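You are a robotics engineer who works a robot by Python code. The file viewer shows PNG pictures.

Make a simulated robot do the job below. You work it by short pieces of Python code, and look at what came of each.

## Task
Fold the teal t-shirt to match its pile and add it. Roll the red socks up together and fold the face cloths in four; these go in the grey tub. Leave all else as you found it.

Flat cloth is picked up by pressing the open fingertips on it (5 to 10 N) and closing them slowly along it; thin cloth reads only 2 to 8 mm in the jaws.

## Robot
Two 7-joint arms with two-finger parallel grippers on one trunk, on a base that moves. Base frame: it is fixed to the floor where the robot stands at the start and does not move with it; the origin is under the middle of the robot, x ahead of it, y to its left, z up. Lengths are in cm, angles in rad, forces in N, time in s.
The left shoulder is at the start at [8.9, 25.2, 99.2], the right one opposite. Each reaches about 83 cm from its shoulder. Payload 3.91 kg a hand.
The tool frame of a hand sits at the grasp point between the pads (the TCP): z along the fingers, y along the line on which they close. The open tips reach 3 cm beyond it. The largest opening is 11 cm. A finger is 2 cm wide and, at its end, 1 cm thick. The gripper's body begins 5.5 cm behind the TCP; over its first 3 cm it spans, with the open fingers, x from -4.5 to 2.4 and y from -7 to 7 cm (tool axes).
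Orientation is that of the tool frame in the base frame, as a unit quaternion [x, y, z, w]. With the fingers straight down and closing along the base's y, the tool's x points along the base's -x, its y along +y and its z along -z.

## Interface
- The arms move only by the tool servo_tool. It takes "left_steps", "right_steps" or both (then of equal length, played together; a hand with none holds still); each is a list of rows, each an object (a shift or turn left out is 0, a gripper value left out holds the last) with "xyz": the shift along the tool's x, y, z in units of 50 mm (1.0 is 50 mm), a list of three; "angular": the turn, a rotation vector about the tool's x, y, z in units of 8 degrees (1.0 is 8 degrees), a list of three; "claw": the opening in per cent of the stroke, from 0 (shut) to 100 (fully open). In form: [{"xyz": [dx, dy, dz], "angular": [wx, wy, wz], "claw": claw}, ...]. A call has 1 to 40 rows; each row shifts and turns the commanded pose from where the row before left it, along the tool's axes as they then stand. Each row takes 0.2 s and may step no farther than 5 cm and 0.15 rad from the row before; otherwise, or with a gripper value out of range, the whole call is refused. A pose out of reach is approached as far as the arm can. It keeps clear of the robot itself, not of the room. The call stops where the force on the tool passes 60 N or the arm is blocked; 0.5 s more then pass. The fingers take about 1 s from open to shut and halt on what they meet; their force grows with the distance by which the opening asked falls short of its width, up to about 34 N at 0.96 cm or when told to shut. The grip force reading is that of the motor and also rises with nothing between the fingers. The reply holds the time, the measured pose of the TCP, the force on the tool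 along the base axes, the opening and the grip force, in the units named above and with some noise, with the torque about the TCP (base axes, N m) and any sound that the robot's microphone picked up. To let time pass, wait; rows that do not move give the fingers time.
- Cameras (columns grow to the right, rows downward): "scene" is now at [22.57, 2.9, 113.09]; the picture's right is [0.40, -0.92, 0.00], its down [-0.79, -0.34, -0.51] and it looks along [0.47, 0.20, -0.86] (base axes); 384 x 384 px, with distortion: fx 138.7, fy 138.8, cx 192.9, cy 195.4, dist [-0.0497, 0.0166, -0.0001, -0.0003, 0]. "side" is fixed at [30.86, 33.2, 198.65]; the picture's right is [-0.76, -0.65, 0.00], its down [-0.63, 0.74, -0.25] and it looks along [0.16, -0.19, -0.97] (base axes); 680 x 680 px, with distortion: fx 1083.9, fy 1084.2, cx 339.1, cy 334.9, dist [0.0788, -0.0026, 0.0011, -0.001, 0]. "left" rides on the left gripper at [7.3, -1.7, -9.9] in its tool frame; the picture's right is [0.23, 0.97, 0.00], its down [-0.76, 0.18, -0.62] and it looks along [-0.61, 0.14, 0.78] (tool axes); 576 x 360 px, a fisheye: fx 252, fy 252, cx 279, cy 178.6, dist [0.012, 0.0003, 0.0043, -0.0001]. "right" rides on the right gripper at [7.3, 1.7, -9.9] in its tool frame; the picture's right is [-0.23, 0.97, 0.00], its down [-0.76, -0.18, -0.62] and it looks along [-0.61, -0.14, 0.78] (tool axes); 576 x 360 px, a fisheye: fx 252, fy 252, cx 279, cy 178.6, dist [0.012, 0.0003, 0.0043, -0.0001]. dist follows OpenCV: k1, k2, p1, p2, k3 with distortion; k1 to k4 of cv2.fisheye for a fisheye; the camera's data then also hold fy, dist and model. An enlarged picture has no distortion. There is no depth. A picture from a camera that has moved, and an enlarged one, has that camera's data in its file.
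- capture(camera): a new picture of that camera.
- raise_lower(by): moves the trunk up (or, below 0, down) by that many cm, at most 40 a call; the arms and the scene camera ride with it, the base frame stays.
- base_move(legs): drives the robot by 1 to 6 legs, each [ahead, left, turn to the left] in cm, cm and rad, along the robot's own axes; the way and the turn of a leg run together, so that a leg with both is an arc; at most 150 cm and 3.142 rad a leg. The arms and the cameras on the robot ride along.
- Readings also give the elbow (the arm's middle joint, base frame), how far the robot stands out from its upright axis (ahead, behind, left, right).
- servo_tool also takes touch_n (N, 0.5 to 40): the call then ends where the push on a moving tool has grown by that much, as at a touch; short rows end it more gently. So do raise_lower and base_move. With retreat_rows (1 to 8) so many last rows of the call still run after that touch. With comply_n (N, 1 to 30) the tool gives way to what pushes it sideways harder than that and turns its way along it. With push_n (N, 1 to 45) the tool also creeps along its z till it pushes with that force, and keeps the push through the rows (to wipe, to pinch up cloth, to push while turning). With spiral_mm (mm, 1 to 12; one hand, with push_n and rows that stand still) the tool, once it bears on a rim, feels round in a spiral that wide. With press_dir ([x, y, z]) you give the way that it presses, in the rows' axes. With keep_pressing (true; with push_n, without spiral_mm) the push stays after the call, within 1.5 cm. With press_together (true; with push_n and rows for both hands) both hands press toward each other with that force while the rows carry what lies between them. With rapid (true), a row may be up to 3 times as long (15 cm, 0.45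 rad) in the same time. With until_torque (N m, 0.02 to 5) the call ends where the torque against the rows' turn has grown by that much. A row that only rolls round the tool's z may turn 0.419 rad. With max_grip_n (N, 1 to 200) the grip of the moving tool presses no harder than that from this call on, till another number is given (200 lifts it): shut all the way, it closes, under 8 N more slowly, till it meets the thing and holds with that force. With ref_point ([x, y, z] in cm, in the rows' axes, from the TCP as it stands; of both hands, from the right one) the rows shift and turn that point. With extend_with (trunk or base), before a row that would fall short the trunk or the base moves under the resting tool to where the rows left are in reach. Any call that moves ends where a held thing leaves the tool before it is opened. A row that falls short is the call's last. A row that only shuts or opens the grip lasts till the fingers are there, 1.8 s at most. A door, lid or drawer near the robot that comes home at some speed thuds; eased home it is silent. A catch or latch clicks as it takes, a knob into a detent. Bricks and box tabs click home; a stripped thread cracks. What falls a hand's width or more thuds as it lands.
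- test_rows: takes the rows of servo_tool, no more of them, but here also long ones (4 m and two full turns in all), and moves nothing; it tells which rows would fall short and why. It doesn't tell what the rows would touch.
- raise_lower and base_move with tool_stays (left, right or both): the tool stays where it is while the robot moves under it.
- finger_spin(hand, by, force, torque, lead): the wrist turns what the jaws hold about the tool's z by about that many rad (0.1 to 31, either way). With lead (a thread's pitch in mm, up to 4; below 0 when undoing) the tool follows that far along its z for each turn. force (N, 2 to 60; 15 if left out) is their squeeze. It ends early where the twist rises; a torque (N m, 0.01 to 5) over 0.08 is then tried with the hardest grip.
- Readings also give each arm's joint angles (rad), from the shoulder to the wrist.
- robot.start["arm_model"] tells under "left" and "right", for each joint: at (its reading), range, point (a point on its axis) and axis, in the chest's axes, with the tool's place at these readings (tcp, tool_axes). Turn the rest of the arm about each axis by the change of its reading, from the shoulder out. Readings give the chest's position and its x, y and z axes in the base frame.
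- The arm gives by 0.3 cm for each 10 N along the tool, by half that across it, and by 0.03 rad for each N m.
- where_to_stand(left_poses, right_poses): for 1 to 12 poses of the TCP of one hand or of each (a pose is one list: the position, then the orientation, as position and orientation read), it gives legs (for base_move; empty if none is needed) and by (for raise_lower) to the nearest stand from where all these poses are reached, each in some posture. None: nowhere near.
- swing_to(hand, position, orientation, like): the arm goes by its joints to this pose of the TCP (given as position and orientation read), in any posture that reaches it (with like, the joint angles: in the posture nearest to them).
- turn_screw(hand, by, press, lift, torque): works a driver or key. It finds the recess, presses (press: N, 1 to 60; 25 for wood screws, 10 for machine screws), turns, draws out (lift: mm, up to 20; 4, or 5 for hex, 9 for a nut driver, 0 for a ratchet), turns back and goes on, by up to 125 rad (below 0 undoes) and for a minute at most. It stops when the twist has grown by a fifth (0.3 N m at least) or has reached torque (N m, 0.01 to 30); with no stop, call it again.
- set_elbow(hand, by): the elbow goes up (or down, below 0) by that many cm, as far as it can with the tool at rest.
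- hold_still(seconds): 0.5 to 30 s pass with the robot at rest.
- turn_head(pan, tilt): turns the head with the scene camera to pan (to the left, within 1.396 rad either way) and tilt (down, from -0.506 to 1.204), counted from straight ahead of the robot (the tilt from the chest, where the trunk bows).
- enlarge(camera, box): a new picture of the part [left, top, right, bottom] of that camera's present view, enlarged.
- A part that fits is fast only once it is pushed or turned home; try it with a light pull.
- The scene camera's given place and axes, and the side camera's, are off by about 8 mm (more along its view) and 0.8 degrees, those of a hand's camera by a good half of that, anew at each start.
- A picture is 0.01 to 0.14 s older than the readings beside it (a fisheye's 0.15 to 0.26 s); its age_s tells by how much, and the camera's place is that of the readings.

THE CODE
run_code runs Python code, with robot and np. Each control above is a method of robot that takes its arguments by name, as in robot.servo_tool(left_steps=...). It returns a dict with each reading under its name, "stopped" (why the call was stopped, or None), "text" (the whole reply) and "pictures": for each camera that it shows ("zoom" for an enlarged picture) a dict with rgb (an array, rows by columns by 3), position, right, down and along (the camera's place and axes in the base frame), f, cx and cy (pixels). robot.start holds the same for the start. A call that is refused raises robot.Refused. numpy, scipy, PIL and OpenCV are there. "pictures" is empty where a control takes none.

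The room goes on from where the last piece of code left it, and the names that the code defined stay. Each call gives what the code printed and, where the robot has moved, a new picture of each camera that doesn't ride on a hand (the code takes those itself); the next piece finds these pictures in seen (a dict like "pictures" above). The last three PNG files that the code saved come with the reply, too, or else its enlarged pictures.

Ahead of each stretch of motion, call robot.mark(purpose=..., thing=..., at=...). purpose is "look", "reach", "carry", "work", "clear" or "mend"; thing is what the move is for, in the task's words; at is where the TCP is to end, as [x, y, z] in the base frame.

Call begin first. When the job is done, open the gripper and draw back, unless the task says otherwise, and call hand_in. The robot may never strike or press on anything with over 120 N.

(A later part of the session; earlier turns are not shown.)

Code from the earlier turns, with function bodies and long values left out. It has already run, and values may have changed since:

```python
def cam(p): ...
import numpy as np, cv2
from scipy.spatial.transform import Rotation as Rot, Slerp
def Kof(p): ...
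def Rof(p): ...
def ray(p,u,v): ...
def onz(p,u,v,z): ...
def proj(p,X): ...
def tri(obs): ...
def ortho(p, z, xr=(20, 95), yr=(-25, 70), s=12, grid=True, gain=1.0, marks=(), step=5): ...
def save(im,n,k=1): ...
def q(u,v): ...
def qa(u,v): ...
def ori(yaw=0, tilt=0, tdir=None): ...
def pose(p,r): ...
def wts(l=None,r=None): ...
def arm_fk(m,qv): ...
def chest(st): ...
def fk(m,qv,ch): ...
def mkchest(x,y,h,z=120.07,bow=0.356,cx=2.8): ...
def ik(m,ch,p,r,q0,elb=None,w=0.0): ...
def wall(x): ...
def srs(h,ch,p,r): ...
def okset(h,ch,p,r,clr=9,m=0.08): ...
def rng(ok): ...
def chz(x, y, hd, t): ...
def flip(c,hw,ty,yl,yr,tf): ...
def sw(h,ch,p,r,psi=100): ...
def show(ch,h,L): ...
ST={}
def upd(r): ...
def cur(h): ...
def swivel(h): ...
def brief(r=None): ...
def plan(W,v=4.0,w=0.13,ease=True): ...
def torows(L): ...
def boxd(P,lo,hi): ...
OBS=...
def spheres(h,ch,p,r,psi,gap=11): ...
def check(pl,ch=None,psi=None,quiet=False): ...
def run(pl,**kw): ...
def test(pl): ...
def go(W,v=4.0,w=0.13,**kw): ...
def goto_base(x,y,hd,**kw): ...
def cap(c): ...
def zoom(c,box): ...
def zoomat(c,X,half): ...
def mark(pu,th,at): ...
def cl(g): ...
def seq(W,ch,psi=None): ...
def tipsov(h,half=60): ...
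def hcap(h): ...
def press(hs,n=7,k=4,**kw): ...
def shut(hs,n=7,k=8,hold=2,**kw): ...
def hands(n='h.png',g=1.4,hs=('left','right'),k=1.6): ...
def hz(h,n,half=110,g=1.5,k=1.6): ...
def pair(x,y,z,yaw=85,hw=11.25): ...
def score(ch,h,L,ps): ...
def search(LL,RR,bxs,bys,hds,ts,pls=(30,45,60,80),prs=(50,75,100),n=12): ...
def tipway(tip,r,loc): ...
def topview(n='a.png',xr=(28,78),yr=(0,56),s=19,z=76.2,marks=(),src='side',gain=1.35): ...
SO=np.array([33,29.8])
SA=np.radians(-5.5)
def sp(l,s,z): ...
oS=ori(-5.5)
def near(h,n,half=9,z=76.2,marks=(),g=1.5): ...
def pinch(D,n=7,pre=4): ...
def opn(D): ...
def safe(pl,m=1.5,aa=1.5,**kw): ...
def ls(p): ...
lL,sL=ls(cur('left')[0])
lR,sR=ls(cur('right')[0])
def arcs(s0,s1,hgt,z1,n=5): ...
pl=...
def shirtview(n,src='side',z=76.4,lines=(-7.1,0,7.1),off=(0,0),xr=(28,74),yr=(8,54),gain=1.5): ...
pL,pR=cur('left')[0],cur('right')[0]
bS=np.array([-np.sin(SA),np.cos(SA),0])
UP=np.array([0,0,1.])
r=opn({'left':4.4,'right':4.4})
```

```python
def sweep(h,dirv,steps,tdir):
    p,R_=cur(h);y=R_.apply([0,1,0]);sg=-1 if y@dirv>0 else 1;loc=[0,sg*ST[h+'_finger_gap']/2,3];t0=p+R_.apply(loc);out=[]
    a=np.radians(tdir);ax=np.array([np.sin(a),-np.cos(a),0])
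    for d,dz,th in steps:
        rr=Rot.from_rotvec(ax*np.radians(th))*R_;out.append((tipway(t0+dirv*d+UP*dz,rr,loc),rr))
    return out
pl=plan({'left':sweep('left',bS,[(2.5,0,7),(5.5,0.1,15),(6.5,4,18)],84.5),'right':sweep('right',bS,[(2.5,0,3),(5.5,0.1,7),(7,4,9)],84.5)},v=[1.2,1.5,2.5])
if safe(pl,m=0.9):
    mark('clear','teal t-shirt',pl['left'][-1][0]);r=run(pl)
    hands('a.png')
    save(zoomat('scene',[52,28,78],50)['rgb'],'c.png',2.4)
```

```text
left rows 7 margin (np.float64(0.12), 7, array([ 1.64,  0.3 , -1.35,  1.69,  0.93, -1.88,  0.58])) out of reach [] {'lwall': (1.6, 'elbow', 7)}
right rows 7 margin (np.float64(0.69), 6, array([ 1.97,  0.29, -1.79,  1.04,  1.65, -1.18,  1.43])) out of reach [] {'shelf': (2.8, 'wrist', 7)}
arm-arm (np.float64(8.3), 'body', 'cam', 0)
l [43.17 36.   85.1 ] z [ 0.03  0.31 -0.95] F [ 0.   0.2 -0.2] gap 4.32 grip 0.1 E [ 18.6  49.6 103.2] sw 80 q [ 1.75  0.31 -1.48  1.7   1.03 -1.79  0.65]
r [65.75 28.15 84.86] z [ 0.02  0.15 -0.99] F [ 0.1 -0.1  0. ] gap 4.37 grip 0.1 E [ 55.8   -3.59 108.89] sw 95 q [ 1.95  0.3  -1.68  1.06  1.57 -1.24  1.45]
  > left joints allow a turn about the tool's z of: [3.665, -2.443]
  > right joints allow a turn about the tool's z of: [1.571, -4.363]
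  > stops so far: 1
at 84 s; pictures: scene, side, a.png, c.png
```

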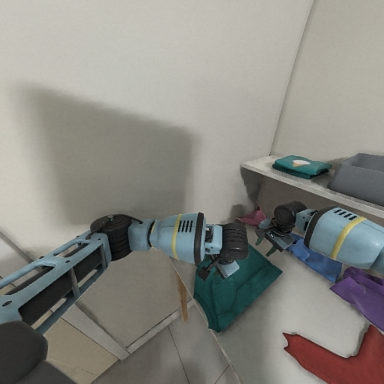

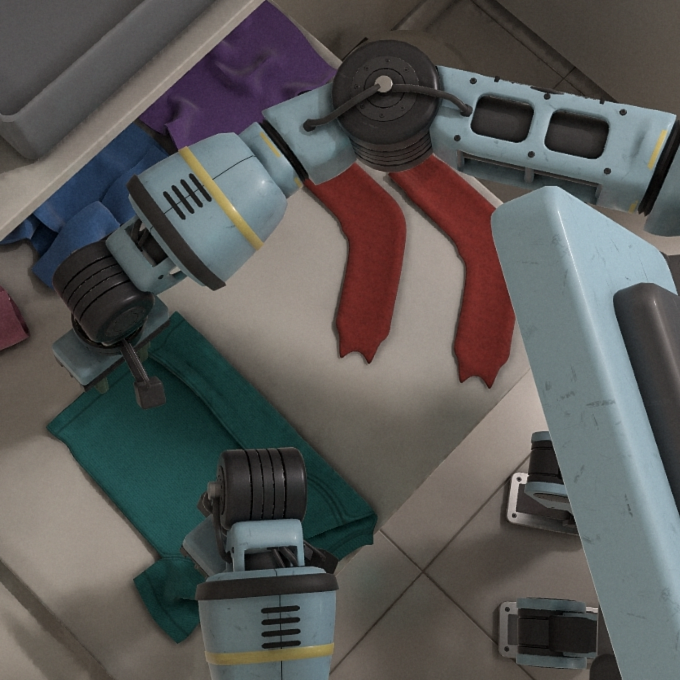

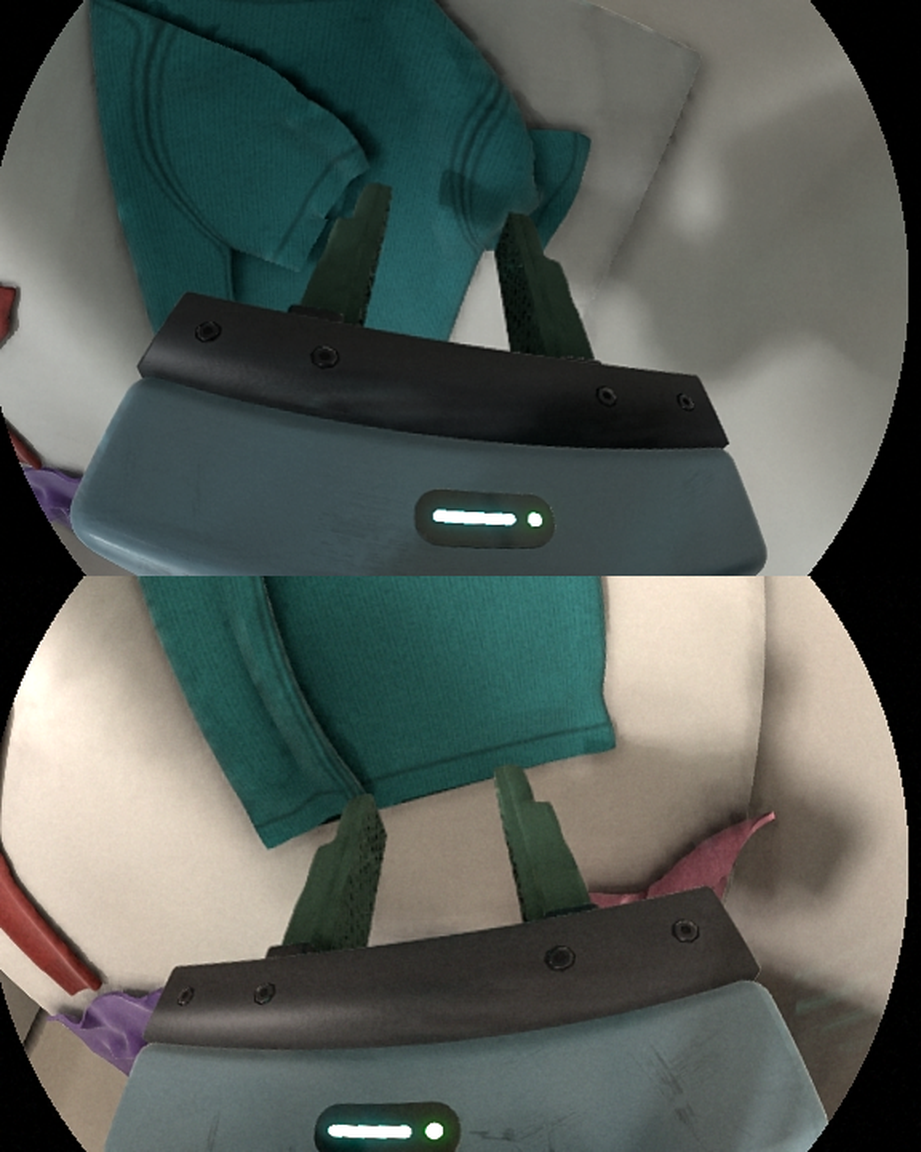

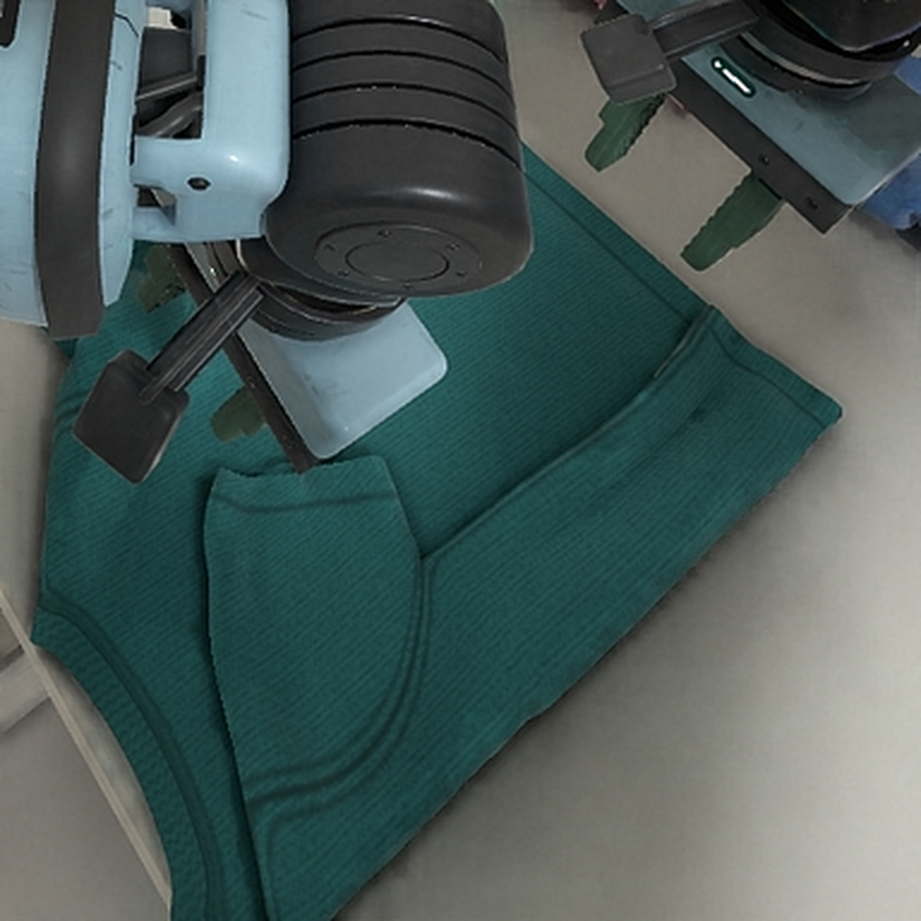

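```python
def simpsi(h,ch,L,ps):
    out=[];cmin=99;m=9
    for p,r_ in L:
        o=srs(h,ch,np.array(p,float),r_)
        if o is None: return None
        i=int(round(ps/5))
        while i<24 and (o[0][i,5]<-1.78 or o[0][i,1]<-0.2): i+=1
        ps=i*5;s=spheres(h,ch,np.array(p,float),r_,ps);P=np.array([x[1] for x in s[0][:4]]);rd=np.array([x[2] for x in s[0][:4]])
        for k in('shelf','lwall','table'): cmin=min(cmin,(boxd(P,*OBS[k])-rd).min())
        m=min(m,s[1],s[2][3]-0.4);out.append(ps)
    return round(cmin,1),round(m,2),out
def search2(LL,RR,bxs,bys,hds,ts,pls=(30,45,60),prs=(60,95),n=10):
    res=[]
    for bx in bxs:
     for by in bys:
      if np.hypot(bx-33.5,by+11)<29 or np.hypot(bx-36.5,by-49)<29: continue
      for hd in hds:
       for t in ts:
        ch=chz(bx,by,hd,t);B=[]
        for h,L,pp in(('left',LL,pls),('right',RR,prs)):
            if not L: B.append((9,None));continue
            c=[simpsi(h,ch,L,p) for p in pp];c=[(min(x[0],x[1]*25),x) for x in c if x]
            if not c: break
            B.append(max(c))
        if len(B)==2: res.append((round(min(B[0][0],B[1][0]),1),bx,by,hd,t,B[0][1],B[1][1]))
    res.sort(key=lambda x:-x[0])
    for x in res[:n]: print(*[str(y).replace('np.float64','') for y in x])
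LF2=[(sp(10.5,17,83),oS),(sp(10.5,17,79),oS),(sp(10,8,87),oS),(sp(10,-1,80),oS)];RF2=[(sp(32.5,11.7,82),oS),(sp(32.5,11.7,79),oS),(sp(32.5,8,82),oS),(sp(32.5,5,80),oS)]
search2(LF2,RF2,(5,7,9,11,13),(2,4,6,8,10,12),(42,48,54,60),(14,18,22))
```

```text
5.2 7 2 54 14 ((5.3), (0.21), [60, 60, 60, 60]) ((5.9), (0.33), [60, 60, 60, 60])
5.0 5 4 48 14 ((5.0), (0.24), [40, 40, 60, 60]) ((6.7), (0.24), [60, 60, 60, 60])
5.0 7 6 48 18 ((5.0), (0.23), [30, 30, 55, 55]) ((6.0), (0.33), [60, 60, 60, 60])
5.0 7 8 48 22 ((5.3), (0.2), [30, 35, 45, 50]) ((6.0), (0.24), [60, 60, 60, 60])
5.0 9 6 48 22 ((5.5), (0.26), [30, 30, 50, 50]) ((5.5), (0.2), [60, 60, 60, 60])
5.0 9 6 54 18 ((5.4), (0.2), [35, 40, 55, 60]) ((5.2), (0.37), [60, 60, 60, 60])
5.0 9 8 48 22 ((5.0), (0.25), [30, 30, 50, 50]) ((5.5), (0.38), [60, 60, 60, 60])
4.8 7 2 48 14 ((4.8), (0.24), [45, 45, 65, 65]) ((6.3), (0.19), [60, 60, 60, 60])
4.6 11 8 54 22 ((5.5), (0.21), [30, 35, 50, 50]) ((4.6), (0.43), [60, 60, 60, 60])
4.2 5 6 48 18 ((5.3), (0.21), [35, 40, 50, 60]) ((6.6), (0.17), [60, 60, 60, 60])
at 84 s; pictures: none, as the robot has not moved
```

```python
ch=chz(6,3.5,50,14)
for ps in(50,60,80,95): print(ps,simpsi('left',ch,LF2,ps),simpsi('right',ch,RF2,ps))
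for f in (0.25,.5,.75,1): print(simpsi('left',chz(5.6+.4*f,1.3+2.2*f,33.5+16.5*f,14),[cur('left')],80),simpsi('right',chz(5.6+.4*f,1.3+2.2*f,33.5+16.5*f,14),[cur('right')],95))
mark('reach','teal t-shirt',sp(10.5,17,83))
r=goto_base(6,3.5,50,tool_stays='both')
pl=plan({'left':[(sp(10.5,16.5,84),oS,cl(3.2))],'right':[(sp(32.5,11.2,83),oS,cl(2.8))]},v=3)
print(safe(pl,m=2.5))
```

```text
50 (np.float64(4.6), np.float64(0.24), [50, 50, 60, 60]) (np.float64(7.1), np.float64(0.27), [50, 50, 50, 50])
60 (np.float64(4.2), np.float64(0.24), [60, 60, 60, 60]) (np.float64(6.3), np.float64(0.35), [60, 60, 60, 60])
80 (np.float64(3.6), np.float64(0.26), [80, 80, 80, 80]) (np.float64(4.8), np.float64(0.37), [80, 80, 80, 80])
95 (np.float64(3.4), np.float64(0.23), [95, 95, 95, 95]) (np.float64(4.0), np.float64(0.37), [95, 95, 95, 95])
(np.float64(2.0), np.float64(0.27), [80]) (np.float64(3.9), np.float64(0.75), [95])
(np.float64(3.1), np.float64(0.28), [80]) (np.float64(3.2), np.float64(0.78), [95])
(np.float64(4.3), np.float64(0.3), [80]) (np.float64(2.6), np.float64(0.79), [95])
(np.float64(5.6), np.float64(0.31), [80]) (np.float64(2.1), np.float64(0.79), [95])
l [43.35 35.81 85.06] z [ 0.03  0.3  -0.95] F [-0.3  0.   0. ] gap 4.32 grip 0.0 E [ 15.8   45.11 103.59] sw 75 q [ 1.77 -0.1  -1.53  1.38  1.01 -1.73  0.48]
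r [65.92 27.76 84.83] z [ 0.01  0.16 -0.99] F [-0.2  0.   0.1] gap 4.37 grip 0.1 E [ 62.59  -5.11 110.58] sw 100 q [ 1.99  0.89 -1.75  1.58  1.51 -1.19  1.68]
  > stops so far: 1
base [5.72, 3.52, 0.874]
left rows 5 margin (np.float64(0.26), 0, array([ 1.75, -0.1 , -1.51,  1.38,  0.98, -1.75,  0.47])) out of reach [] {'lwall': (3.1, 'body', 5)}
right rows 5 margin (np.float64(0.68), 5, array([ 1.96,  0.44, -1.77,  0.96,  1.64, -1.33,  1.49])) out of reach [] {'shelf': (1.6, 'fore', 0), 'tub': (5.5, 'fore', 0)}
arm-arm (np.float64(7.0), 'body', 'cam', 5)
NOT SAFE
False
at 87 s; pictures: scene, side
```

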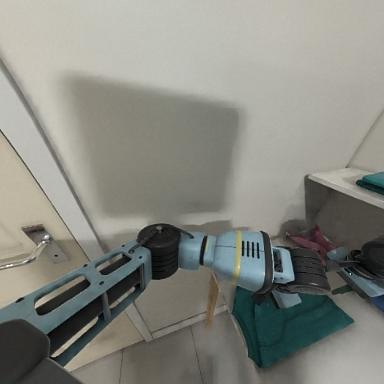

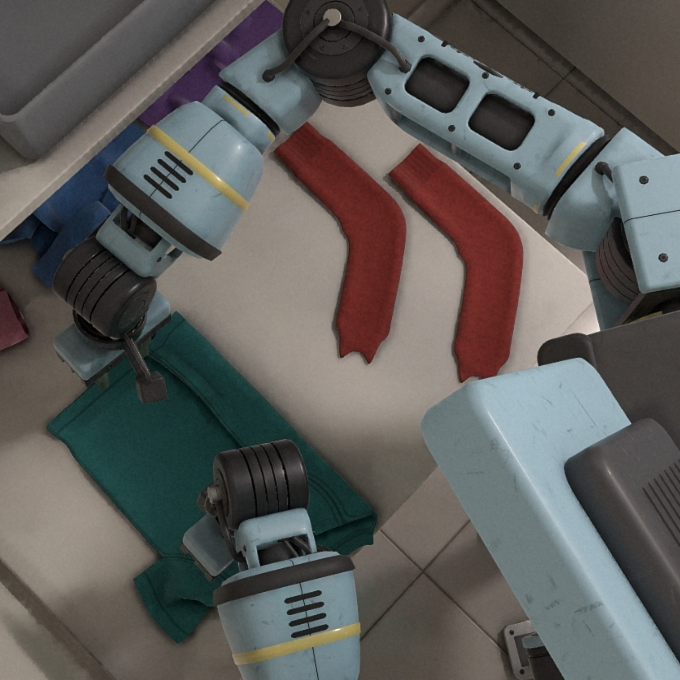

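```python
r=run(pl)
near('left','a.png');near('right','b.png');hz('left','c.png',130)
```

```text
l [44.98 45.21 83.99] z [ 0. -0. -1.] F [-0.2  0.  -0.1] gap 3.35 grip 0.1 E [ 14.1   46.89 103.3 ] sw 70 q [ 1.75 -0.03 -1.36  1.03  1.2  -1.59  0.04]
r [66.35 37.86 82.99] z [-0.  0. -1.] F [-0.2  0.1 -0.2] gap 2.7 grip 0.0 E [ 58.31   8.7  108.61] sw 95 q [ 1.94  0.45 -1.72  0.97  1.6  -1.35  1.49]
  > left joints allow a turn about the tool's z of: [2.967, -3.316]
  > right joints allow a turn about the tool's z of: [1.396, -4.363]
  > stops so far: 1
at 89 s; pictures: scene, side, a.png, b.png, c.png
```

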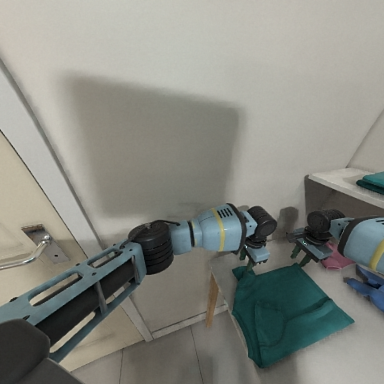

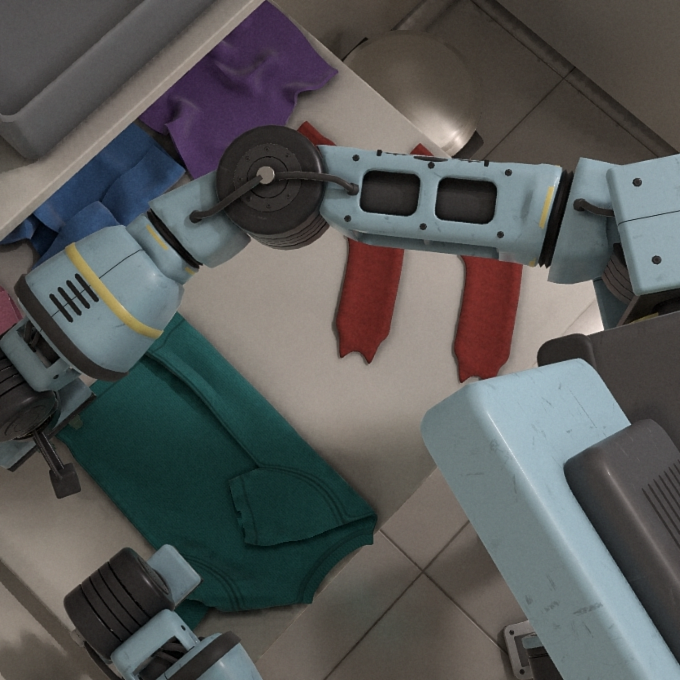

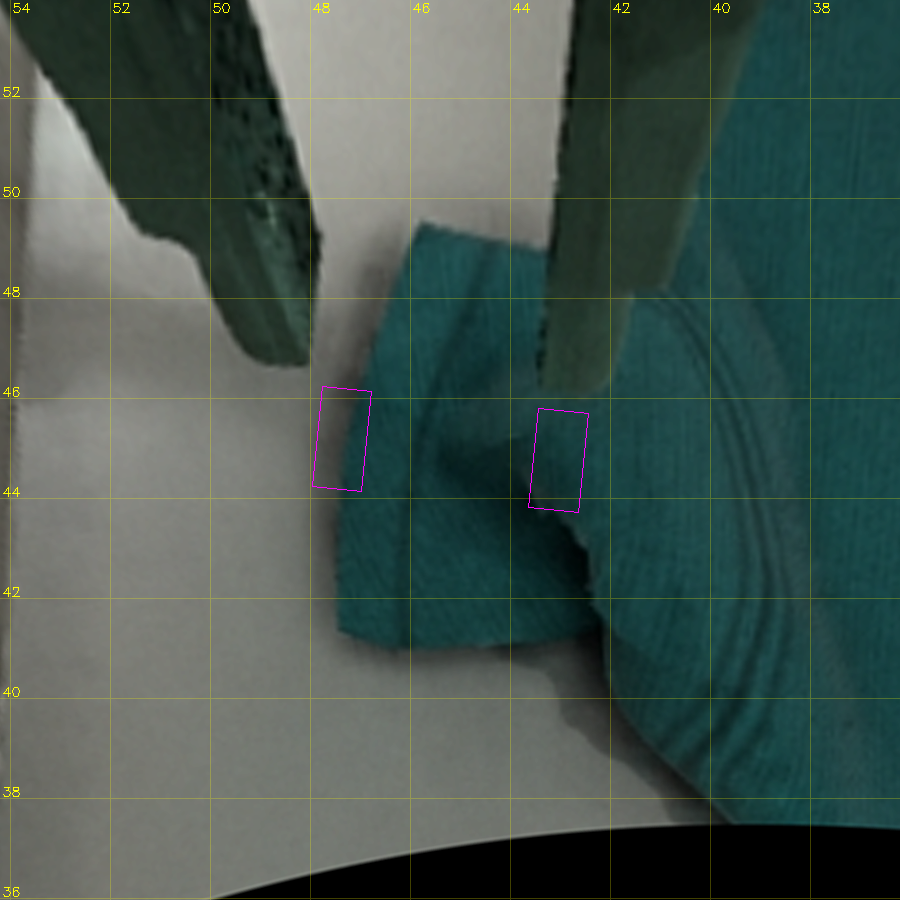

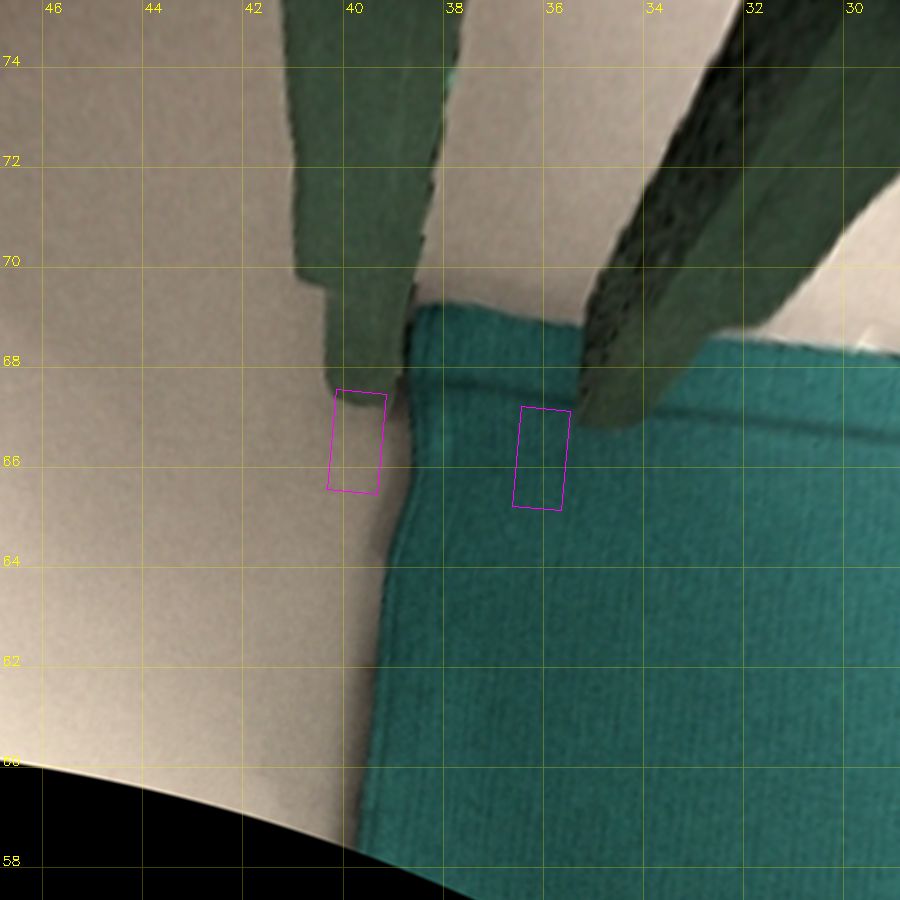

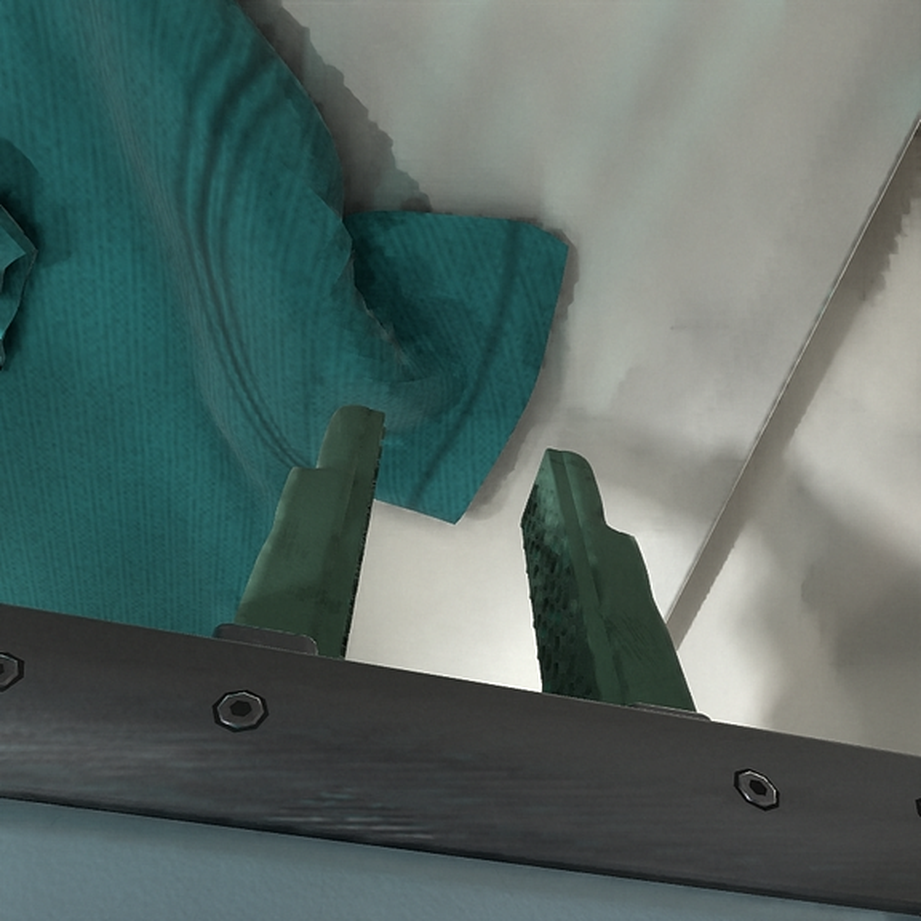

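```python
shirtview('c.png',off=(0,0.4))
mark('reach','teal t-shirt',[42.3,45.65,79.2])
r=go({'left':[((42.6,45.7,82),None,cl(2.7)),((42.3,45.65,79.5),)],'right':[((66.4,37.0,81.5),),((66.5,36.9,79.5),)]},v=1.8)
mark('work','teal t-shirt',[42.4,46.8,79.1])
r=pinch({'left':1,'right':-1})
hz('left','a.png');hz('right','b.png')
```

```text
l [42.3  45.67 79.54] z [ 0.  0. -1.] F [-0.2  0.4  0.3] gap 2.57 grip 0.0 E [ 11.71  48.19 100.89] sw 70 q [ 1.68  0.06 -1.41  1.12  1.18 -1.53  0.07]
r [66.49 36.9  79.48] z [-0.    0.01 -1.  ] F [0.  0.1 0.1] gap 2.7 grip 0.1 E [ 58.29   8.39 107.2 ] sw 100 q [ 1.9   0.46 -1.76  0.96  1.6  -1.28  1.48]
  > left joints allow a turn about the tool's z of: [3.142, -3.316]
  > right joints allow a turn about the tool's z of: [1.396, -4.363]
  > stops so far: 1
l [42.45 46.53 78.97] z [ 0.  0. -1.] F [ 0.2 -1.4  6.7] gap 0.19 grip 34.0 E [ 11.72  48.1  100.7 ] sw 70 q [ 1.68  0.05 -1.41  1.09  1.17 -1.51  0.04]
r [66.4  35.95 79.1 ] z [-0.    0.01 -1.  ] F [-1.   1.2  8.5] gap 0.32 grip 32.4 E [ 58.78   7.39 107.01] sw 100 q [ 1.89  0.49 -1.75  1.01  1.59 -1.27  1.5 ]
  > left joints allow a turn about the tool's z of: [2.967, -3.316]
  > right joints allow a turn about the tool's z of: [1.396, -4.363]
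  > stops so far: 1
at 93 s; pictures: scene, side, c.png, a.png, b.png
```

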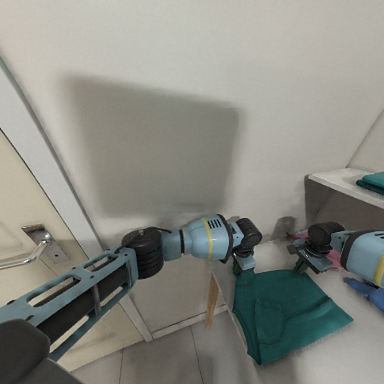

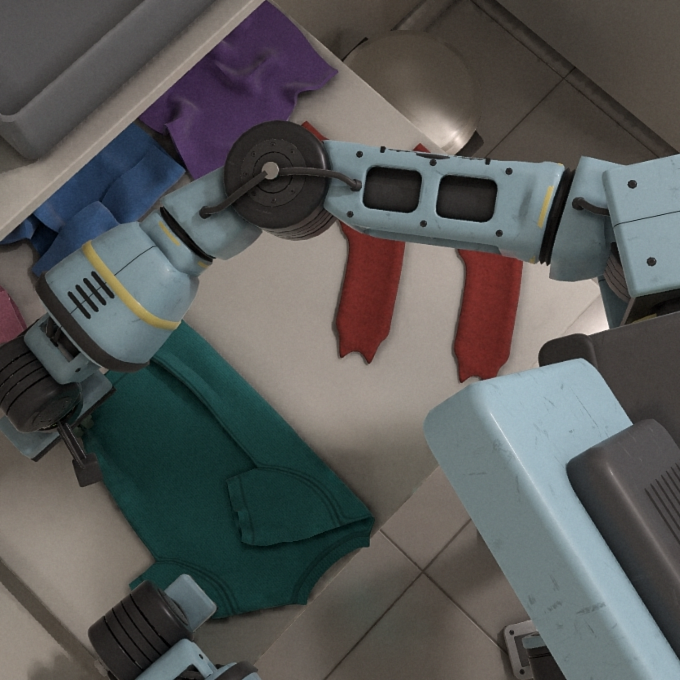

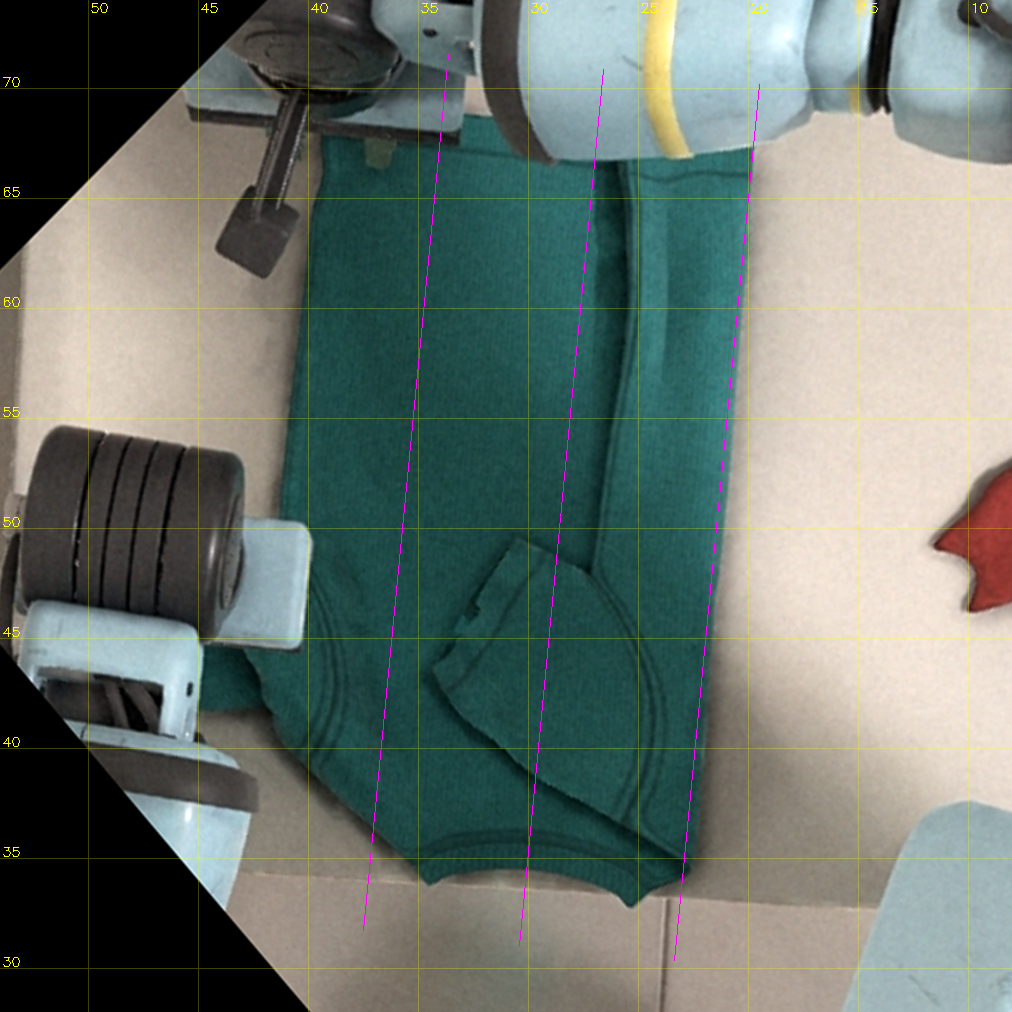

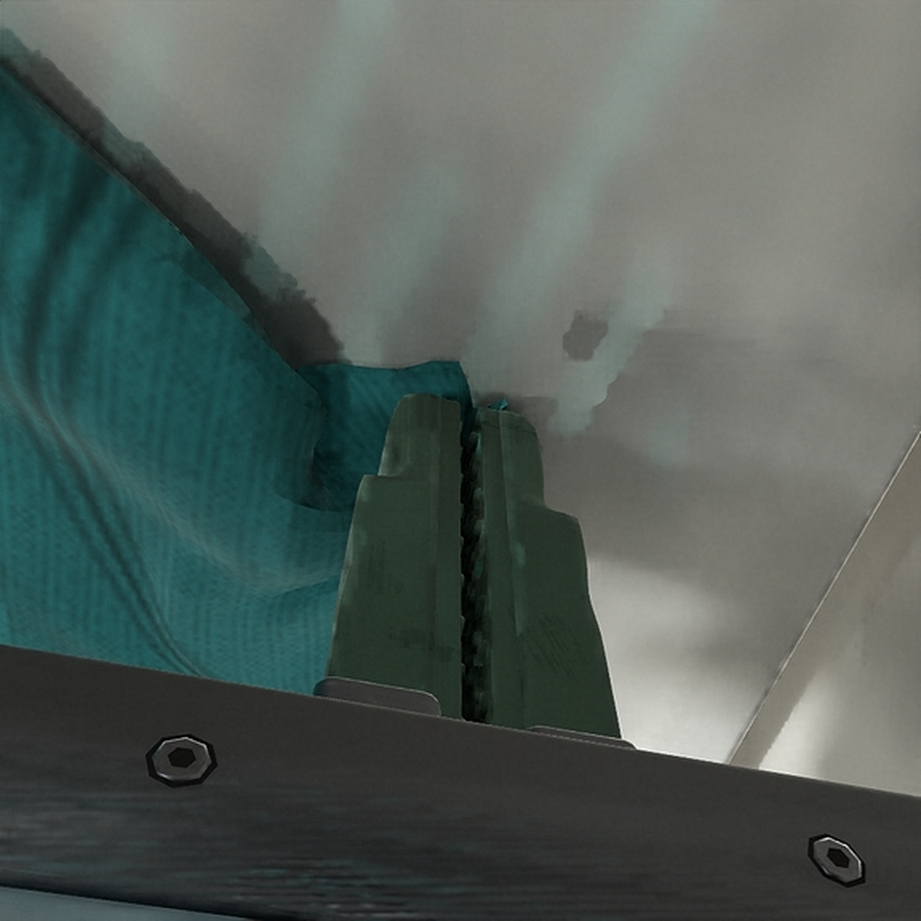

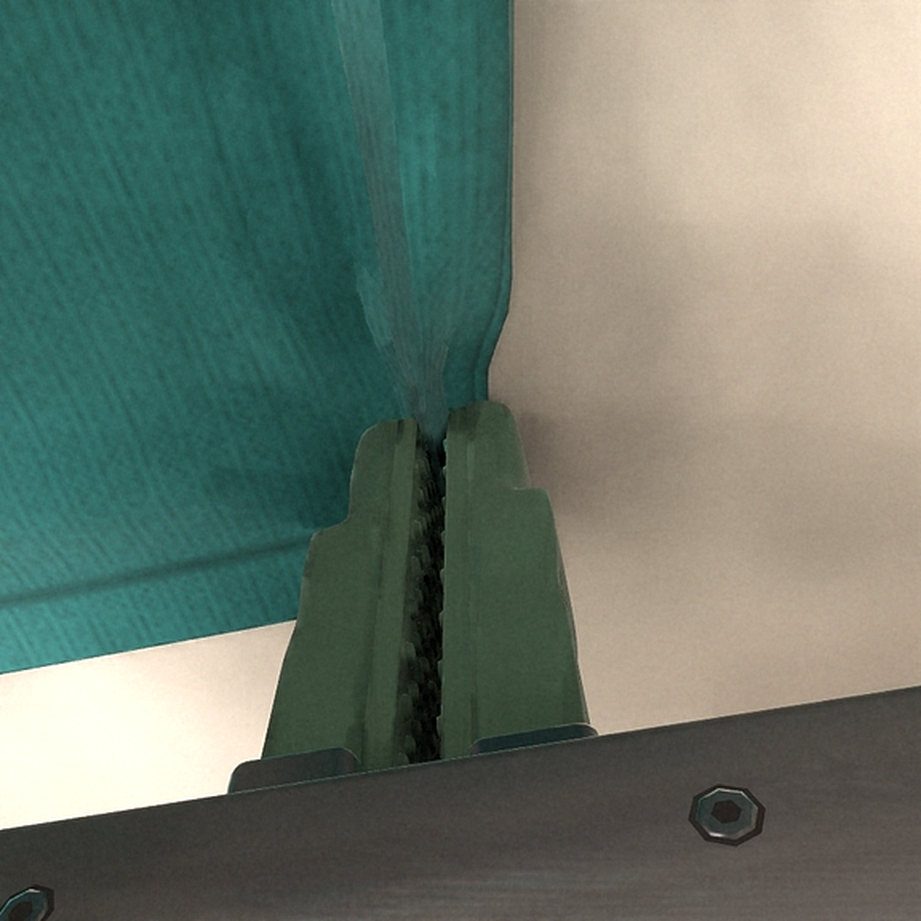

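```python
lL,sL=ls(cur('left')[0]);lR,sR=ls(cur('right')[0]);print(lL,sL,lR,sR)
AL=arcs(17.8,-3.0,9.5,80.8,6);AR=arcs(sR,5.3,2.4,80.7,6)
pl=plan({'left':[(sp(l,s,z),) for l,(s,z) in zip((8.4,8.9,9.2),AL[:3])],'right':[(sp(lR,s,z),) for s,z in AR[:3]]},v=2)
if safe(pl,m=0.9):
    mark('work','teal t-shirt',sp(9.3,*AL[-1]));r=run(pl)
    hz('left','a.png',150);hz('right','b.png',150)
    save(zoomat('scene',[50,32,80],50)['rgb'],'c.png',2.4)
```

```text
7.802994634906495 17.55872075999902 32.656781647464406 9.322934754133634
left rows 10 margin (np.float64(0.27), 10, array([ 1.78, -0.03, -1.34,  1.36,  1.25, -1.73,  0.36])) out of reach [] {'lwall': (1.9, 'body', 0)}
right rows 10 margin (np.float64(0.71), 10, array([ 1.96,  0.59, -1.77,  1.18,  1.6 , -1.3 ,  1.56])) out of reach [] {'shelf': (3.3, 'fore', 10)}
arm-arm (np.float64(9.2), 'body', 'cam', 5)
l [42.91 36.44 89.1 ] z [ 0.  0. -1.] F [-0.1  0.3  0. ] gap 0.19 grip 34.5 E [ 14.2   47.09 104.1 ] sw 70 q [ 1.77 -0.02 -1.34  1.36  1.24 -1.73  0.35]
r [66.2  33.89 81.92] z [-0.  0. -1.] F [0.  0.3 0.1] gap 0.32 grip 32.3 E [ 60.31   4.58 108.68] sw 100 q [ 1.94  0.59 -1.74  1.18  1.57 -1.31  1.56]
  > left joints allow a turn about the tool's z of: [3.316, -2.793]
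  > right joints allow a turn about the tool's z of: [1.396, -4.538]
  > stops so far: 1
at 96 s; pictures: scene, side, a.png, b.png, c.png
```

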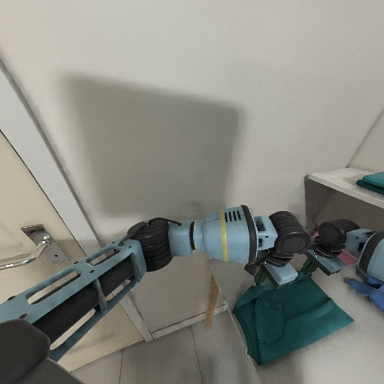

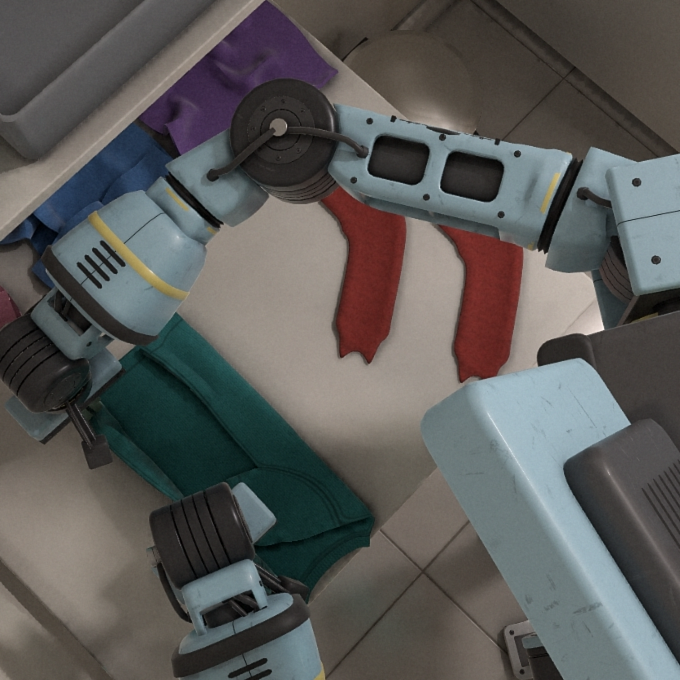

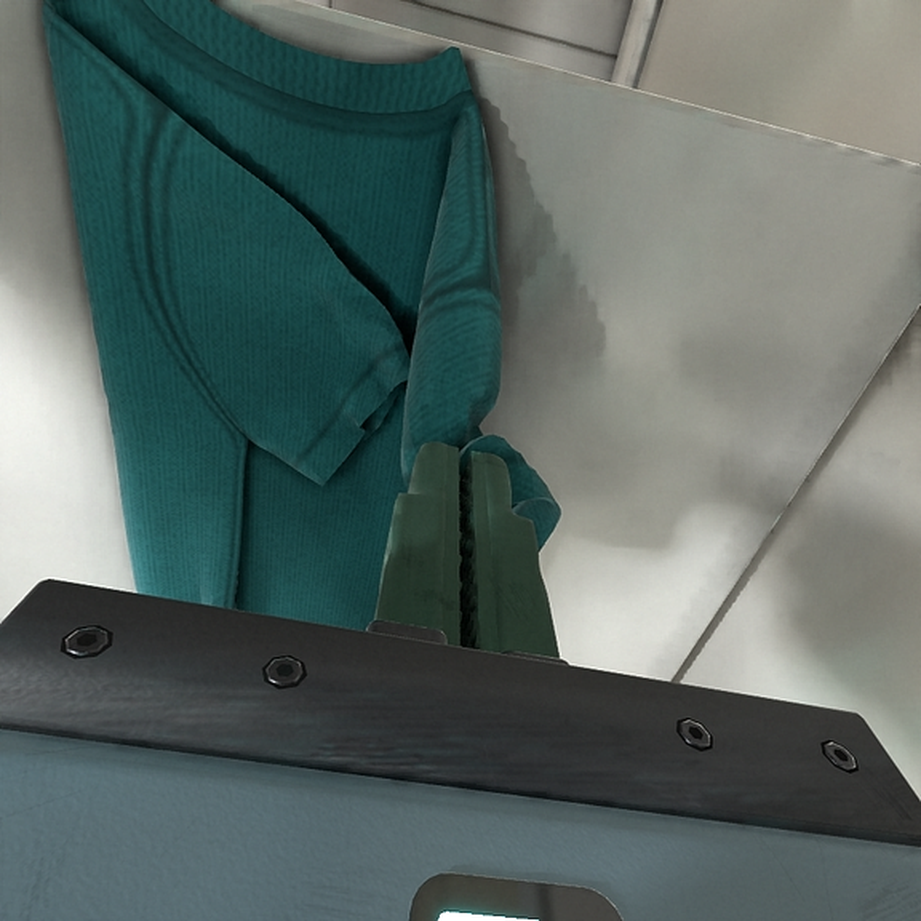

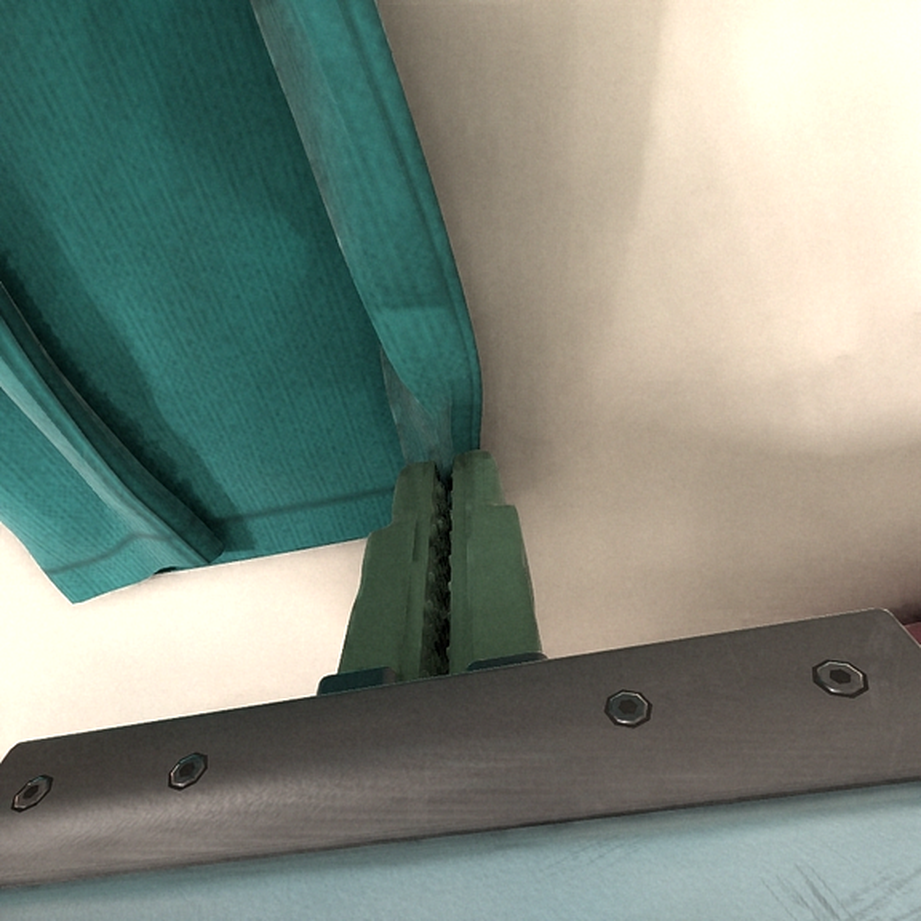

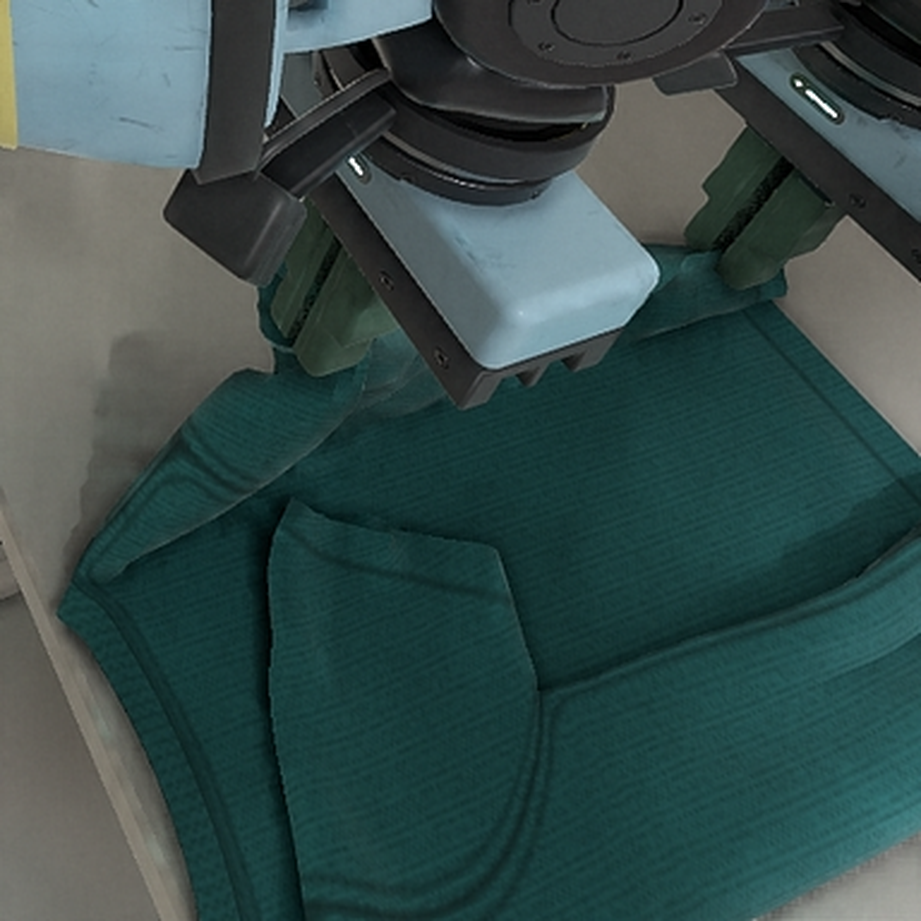

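```python
AL=arcs(17.8,-2.3,9.3,80.9,6)
pl=plan({'left':[(sp(9.2,s,z),) for s,z in AL[3:]],'right':[(sp(lR,s,z),) for s,z in AR[3:]]},v=2)
if safe(pl,m=0.9):
    r=run(pl)
    hz('left','a.png',150)
    save(zoomat('scene',[50,30,78],50)['rgb'],'c.png',2.4);shirtview('b.png',off=(0,0.4))
```

```text
left rows 9 margin (np.float64(0.26), 8, array([ 1.66, -0.14, -1.5 ,  1.42,  1.16, -1.63,  0.56])) out of reach [] {'lwall': (3.4, 'elbow', 0)}
right rows 9 margin (np.float64(0.7), 2, array([ 1.96,  0.6 , -1.77,  1.21,  1.59, -1.3 ,  1.57])) out of reach [] {'shelf': (3.1, 'fore', 4)}
arm-arm (np.float64(8.9), 'body', 'cam', 5)
l [41.89 26.56 80.96] z [-0.  0. -1.] F [0.  0.1 0.3] gap 0.19 grip 34.2 E [15.6 42.7 99.3] sw 70 q [ 1.62 -0.14 -1.49  1.4   1.12 -1.64  0.54]
r [66.07 31.86 80.6 ] z [-0.  0. -1.] F [-0.3  0.1  0.2] gap 0.32 grip 32.0 E [ 60.9    2.69 108.18] sw 100 q [ 1.91  0.65 -1.75  1.25  1.55 -1.29  1.59]
  > left joints allow a turn about the tool's z of: [3.491, -2.793]
  > right joints allow a turn about the tool's z of: [1.396, -4.538]
  > stops so far: 1
at 98 s; pictures: scene, side, a.png, c.png, b.png
```

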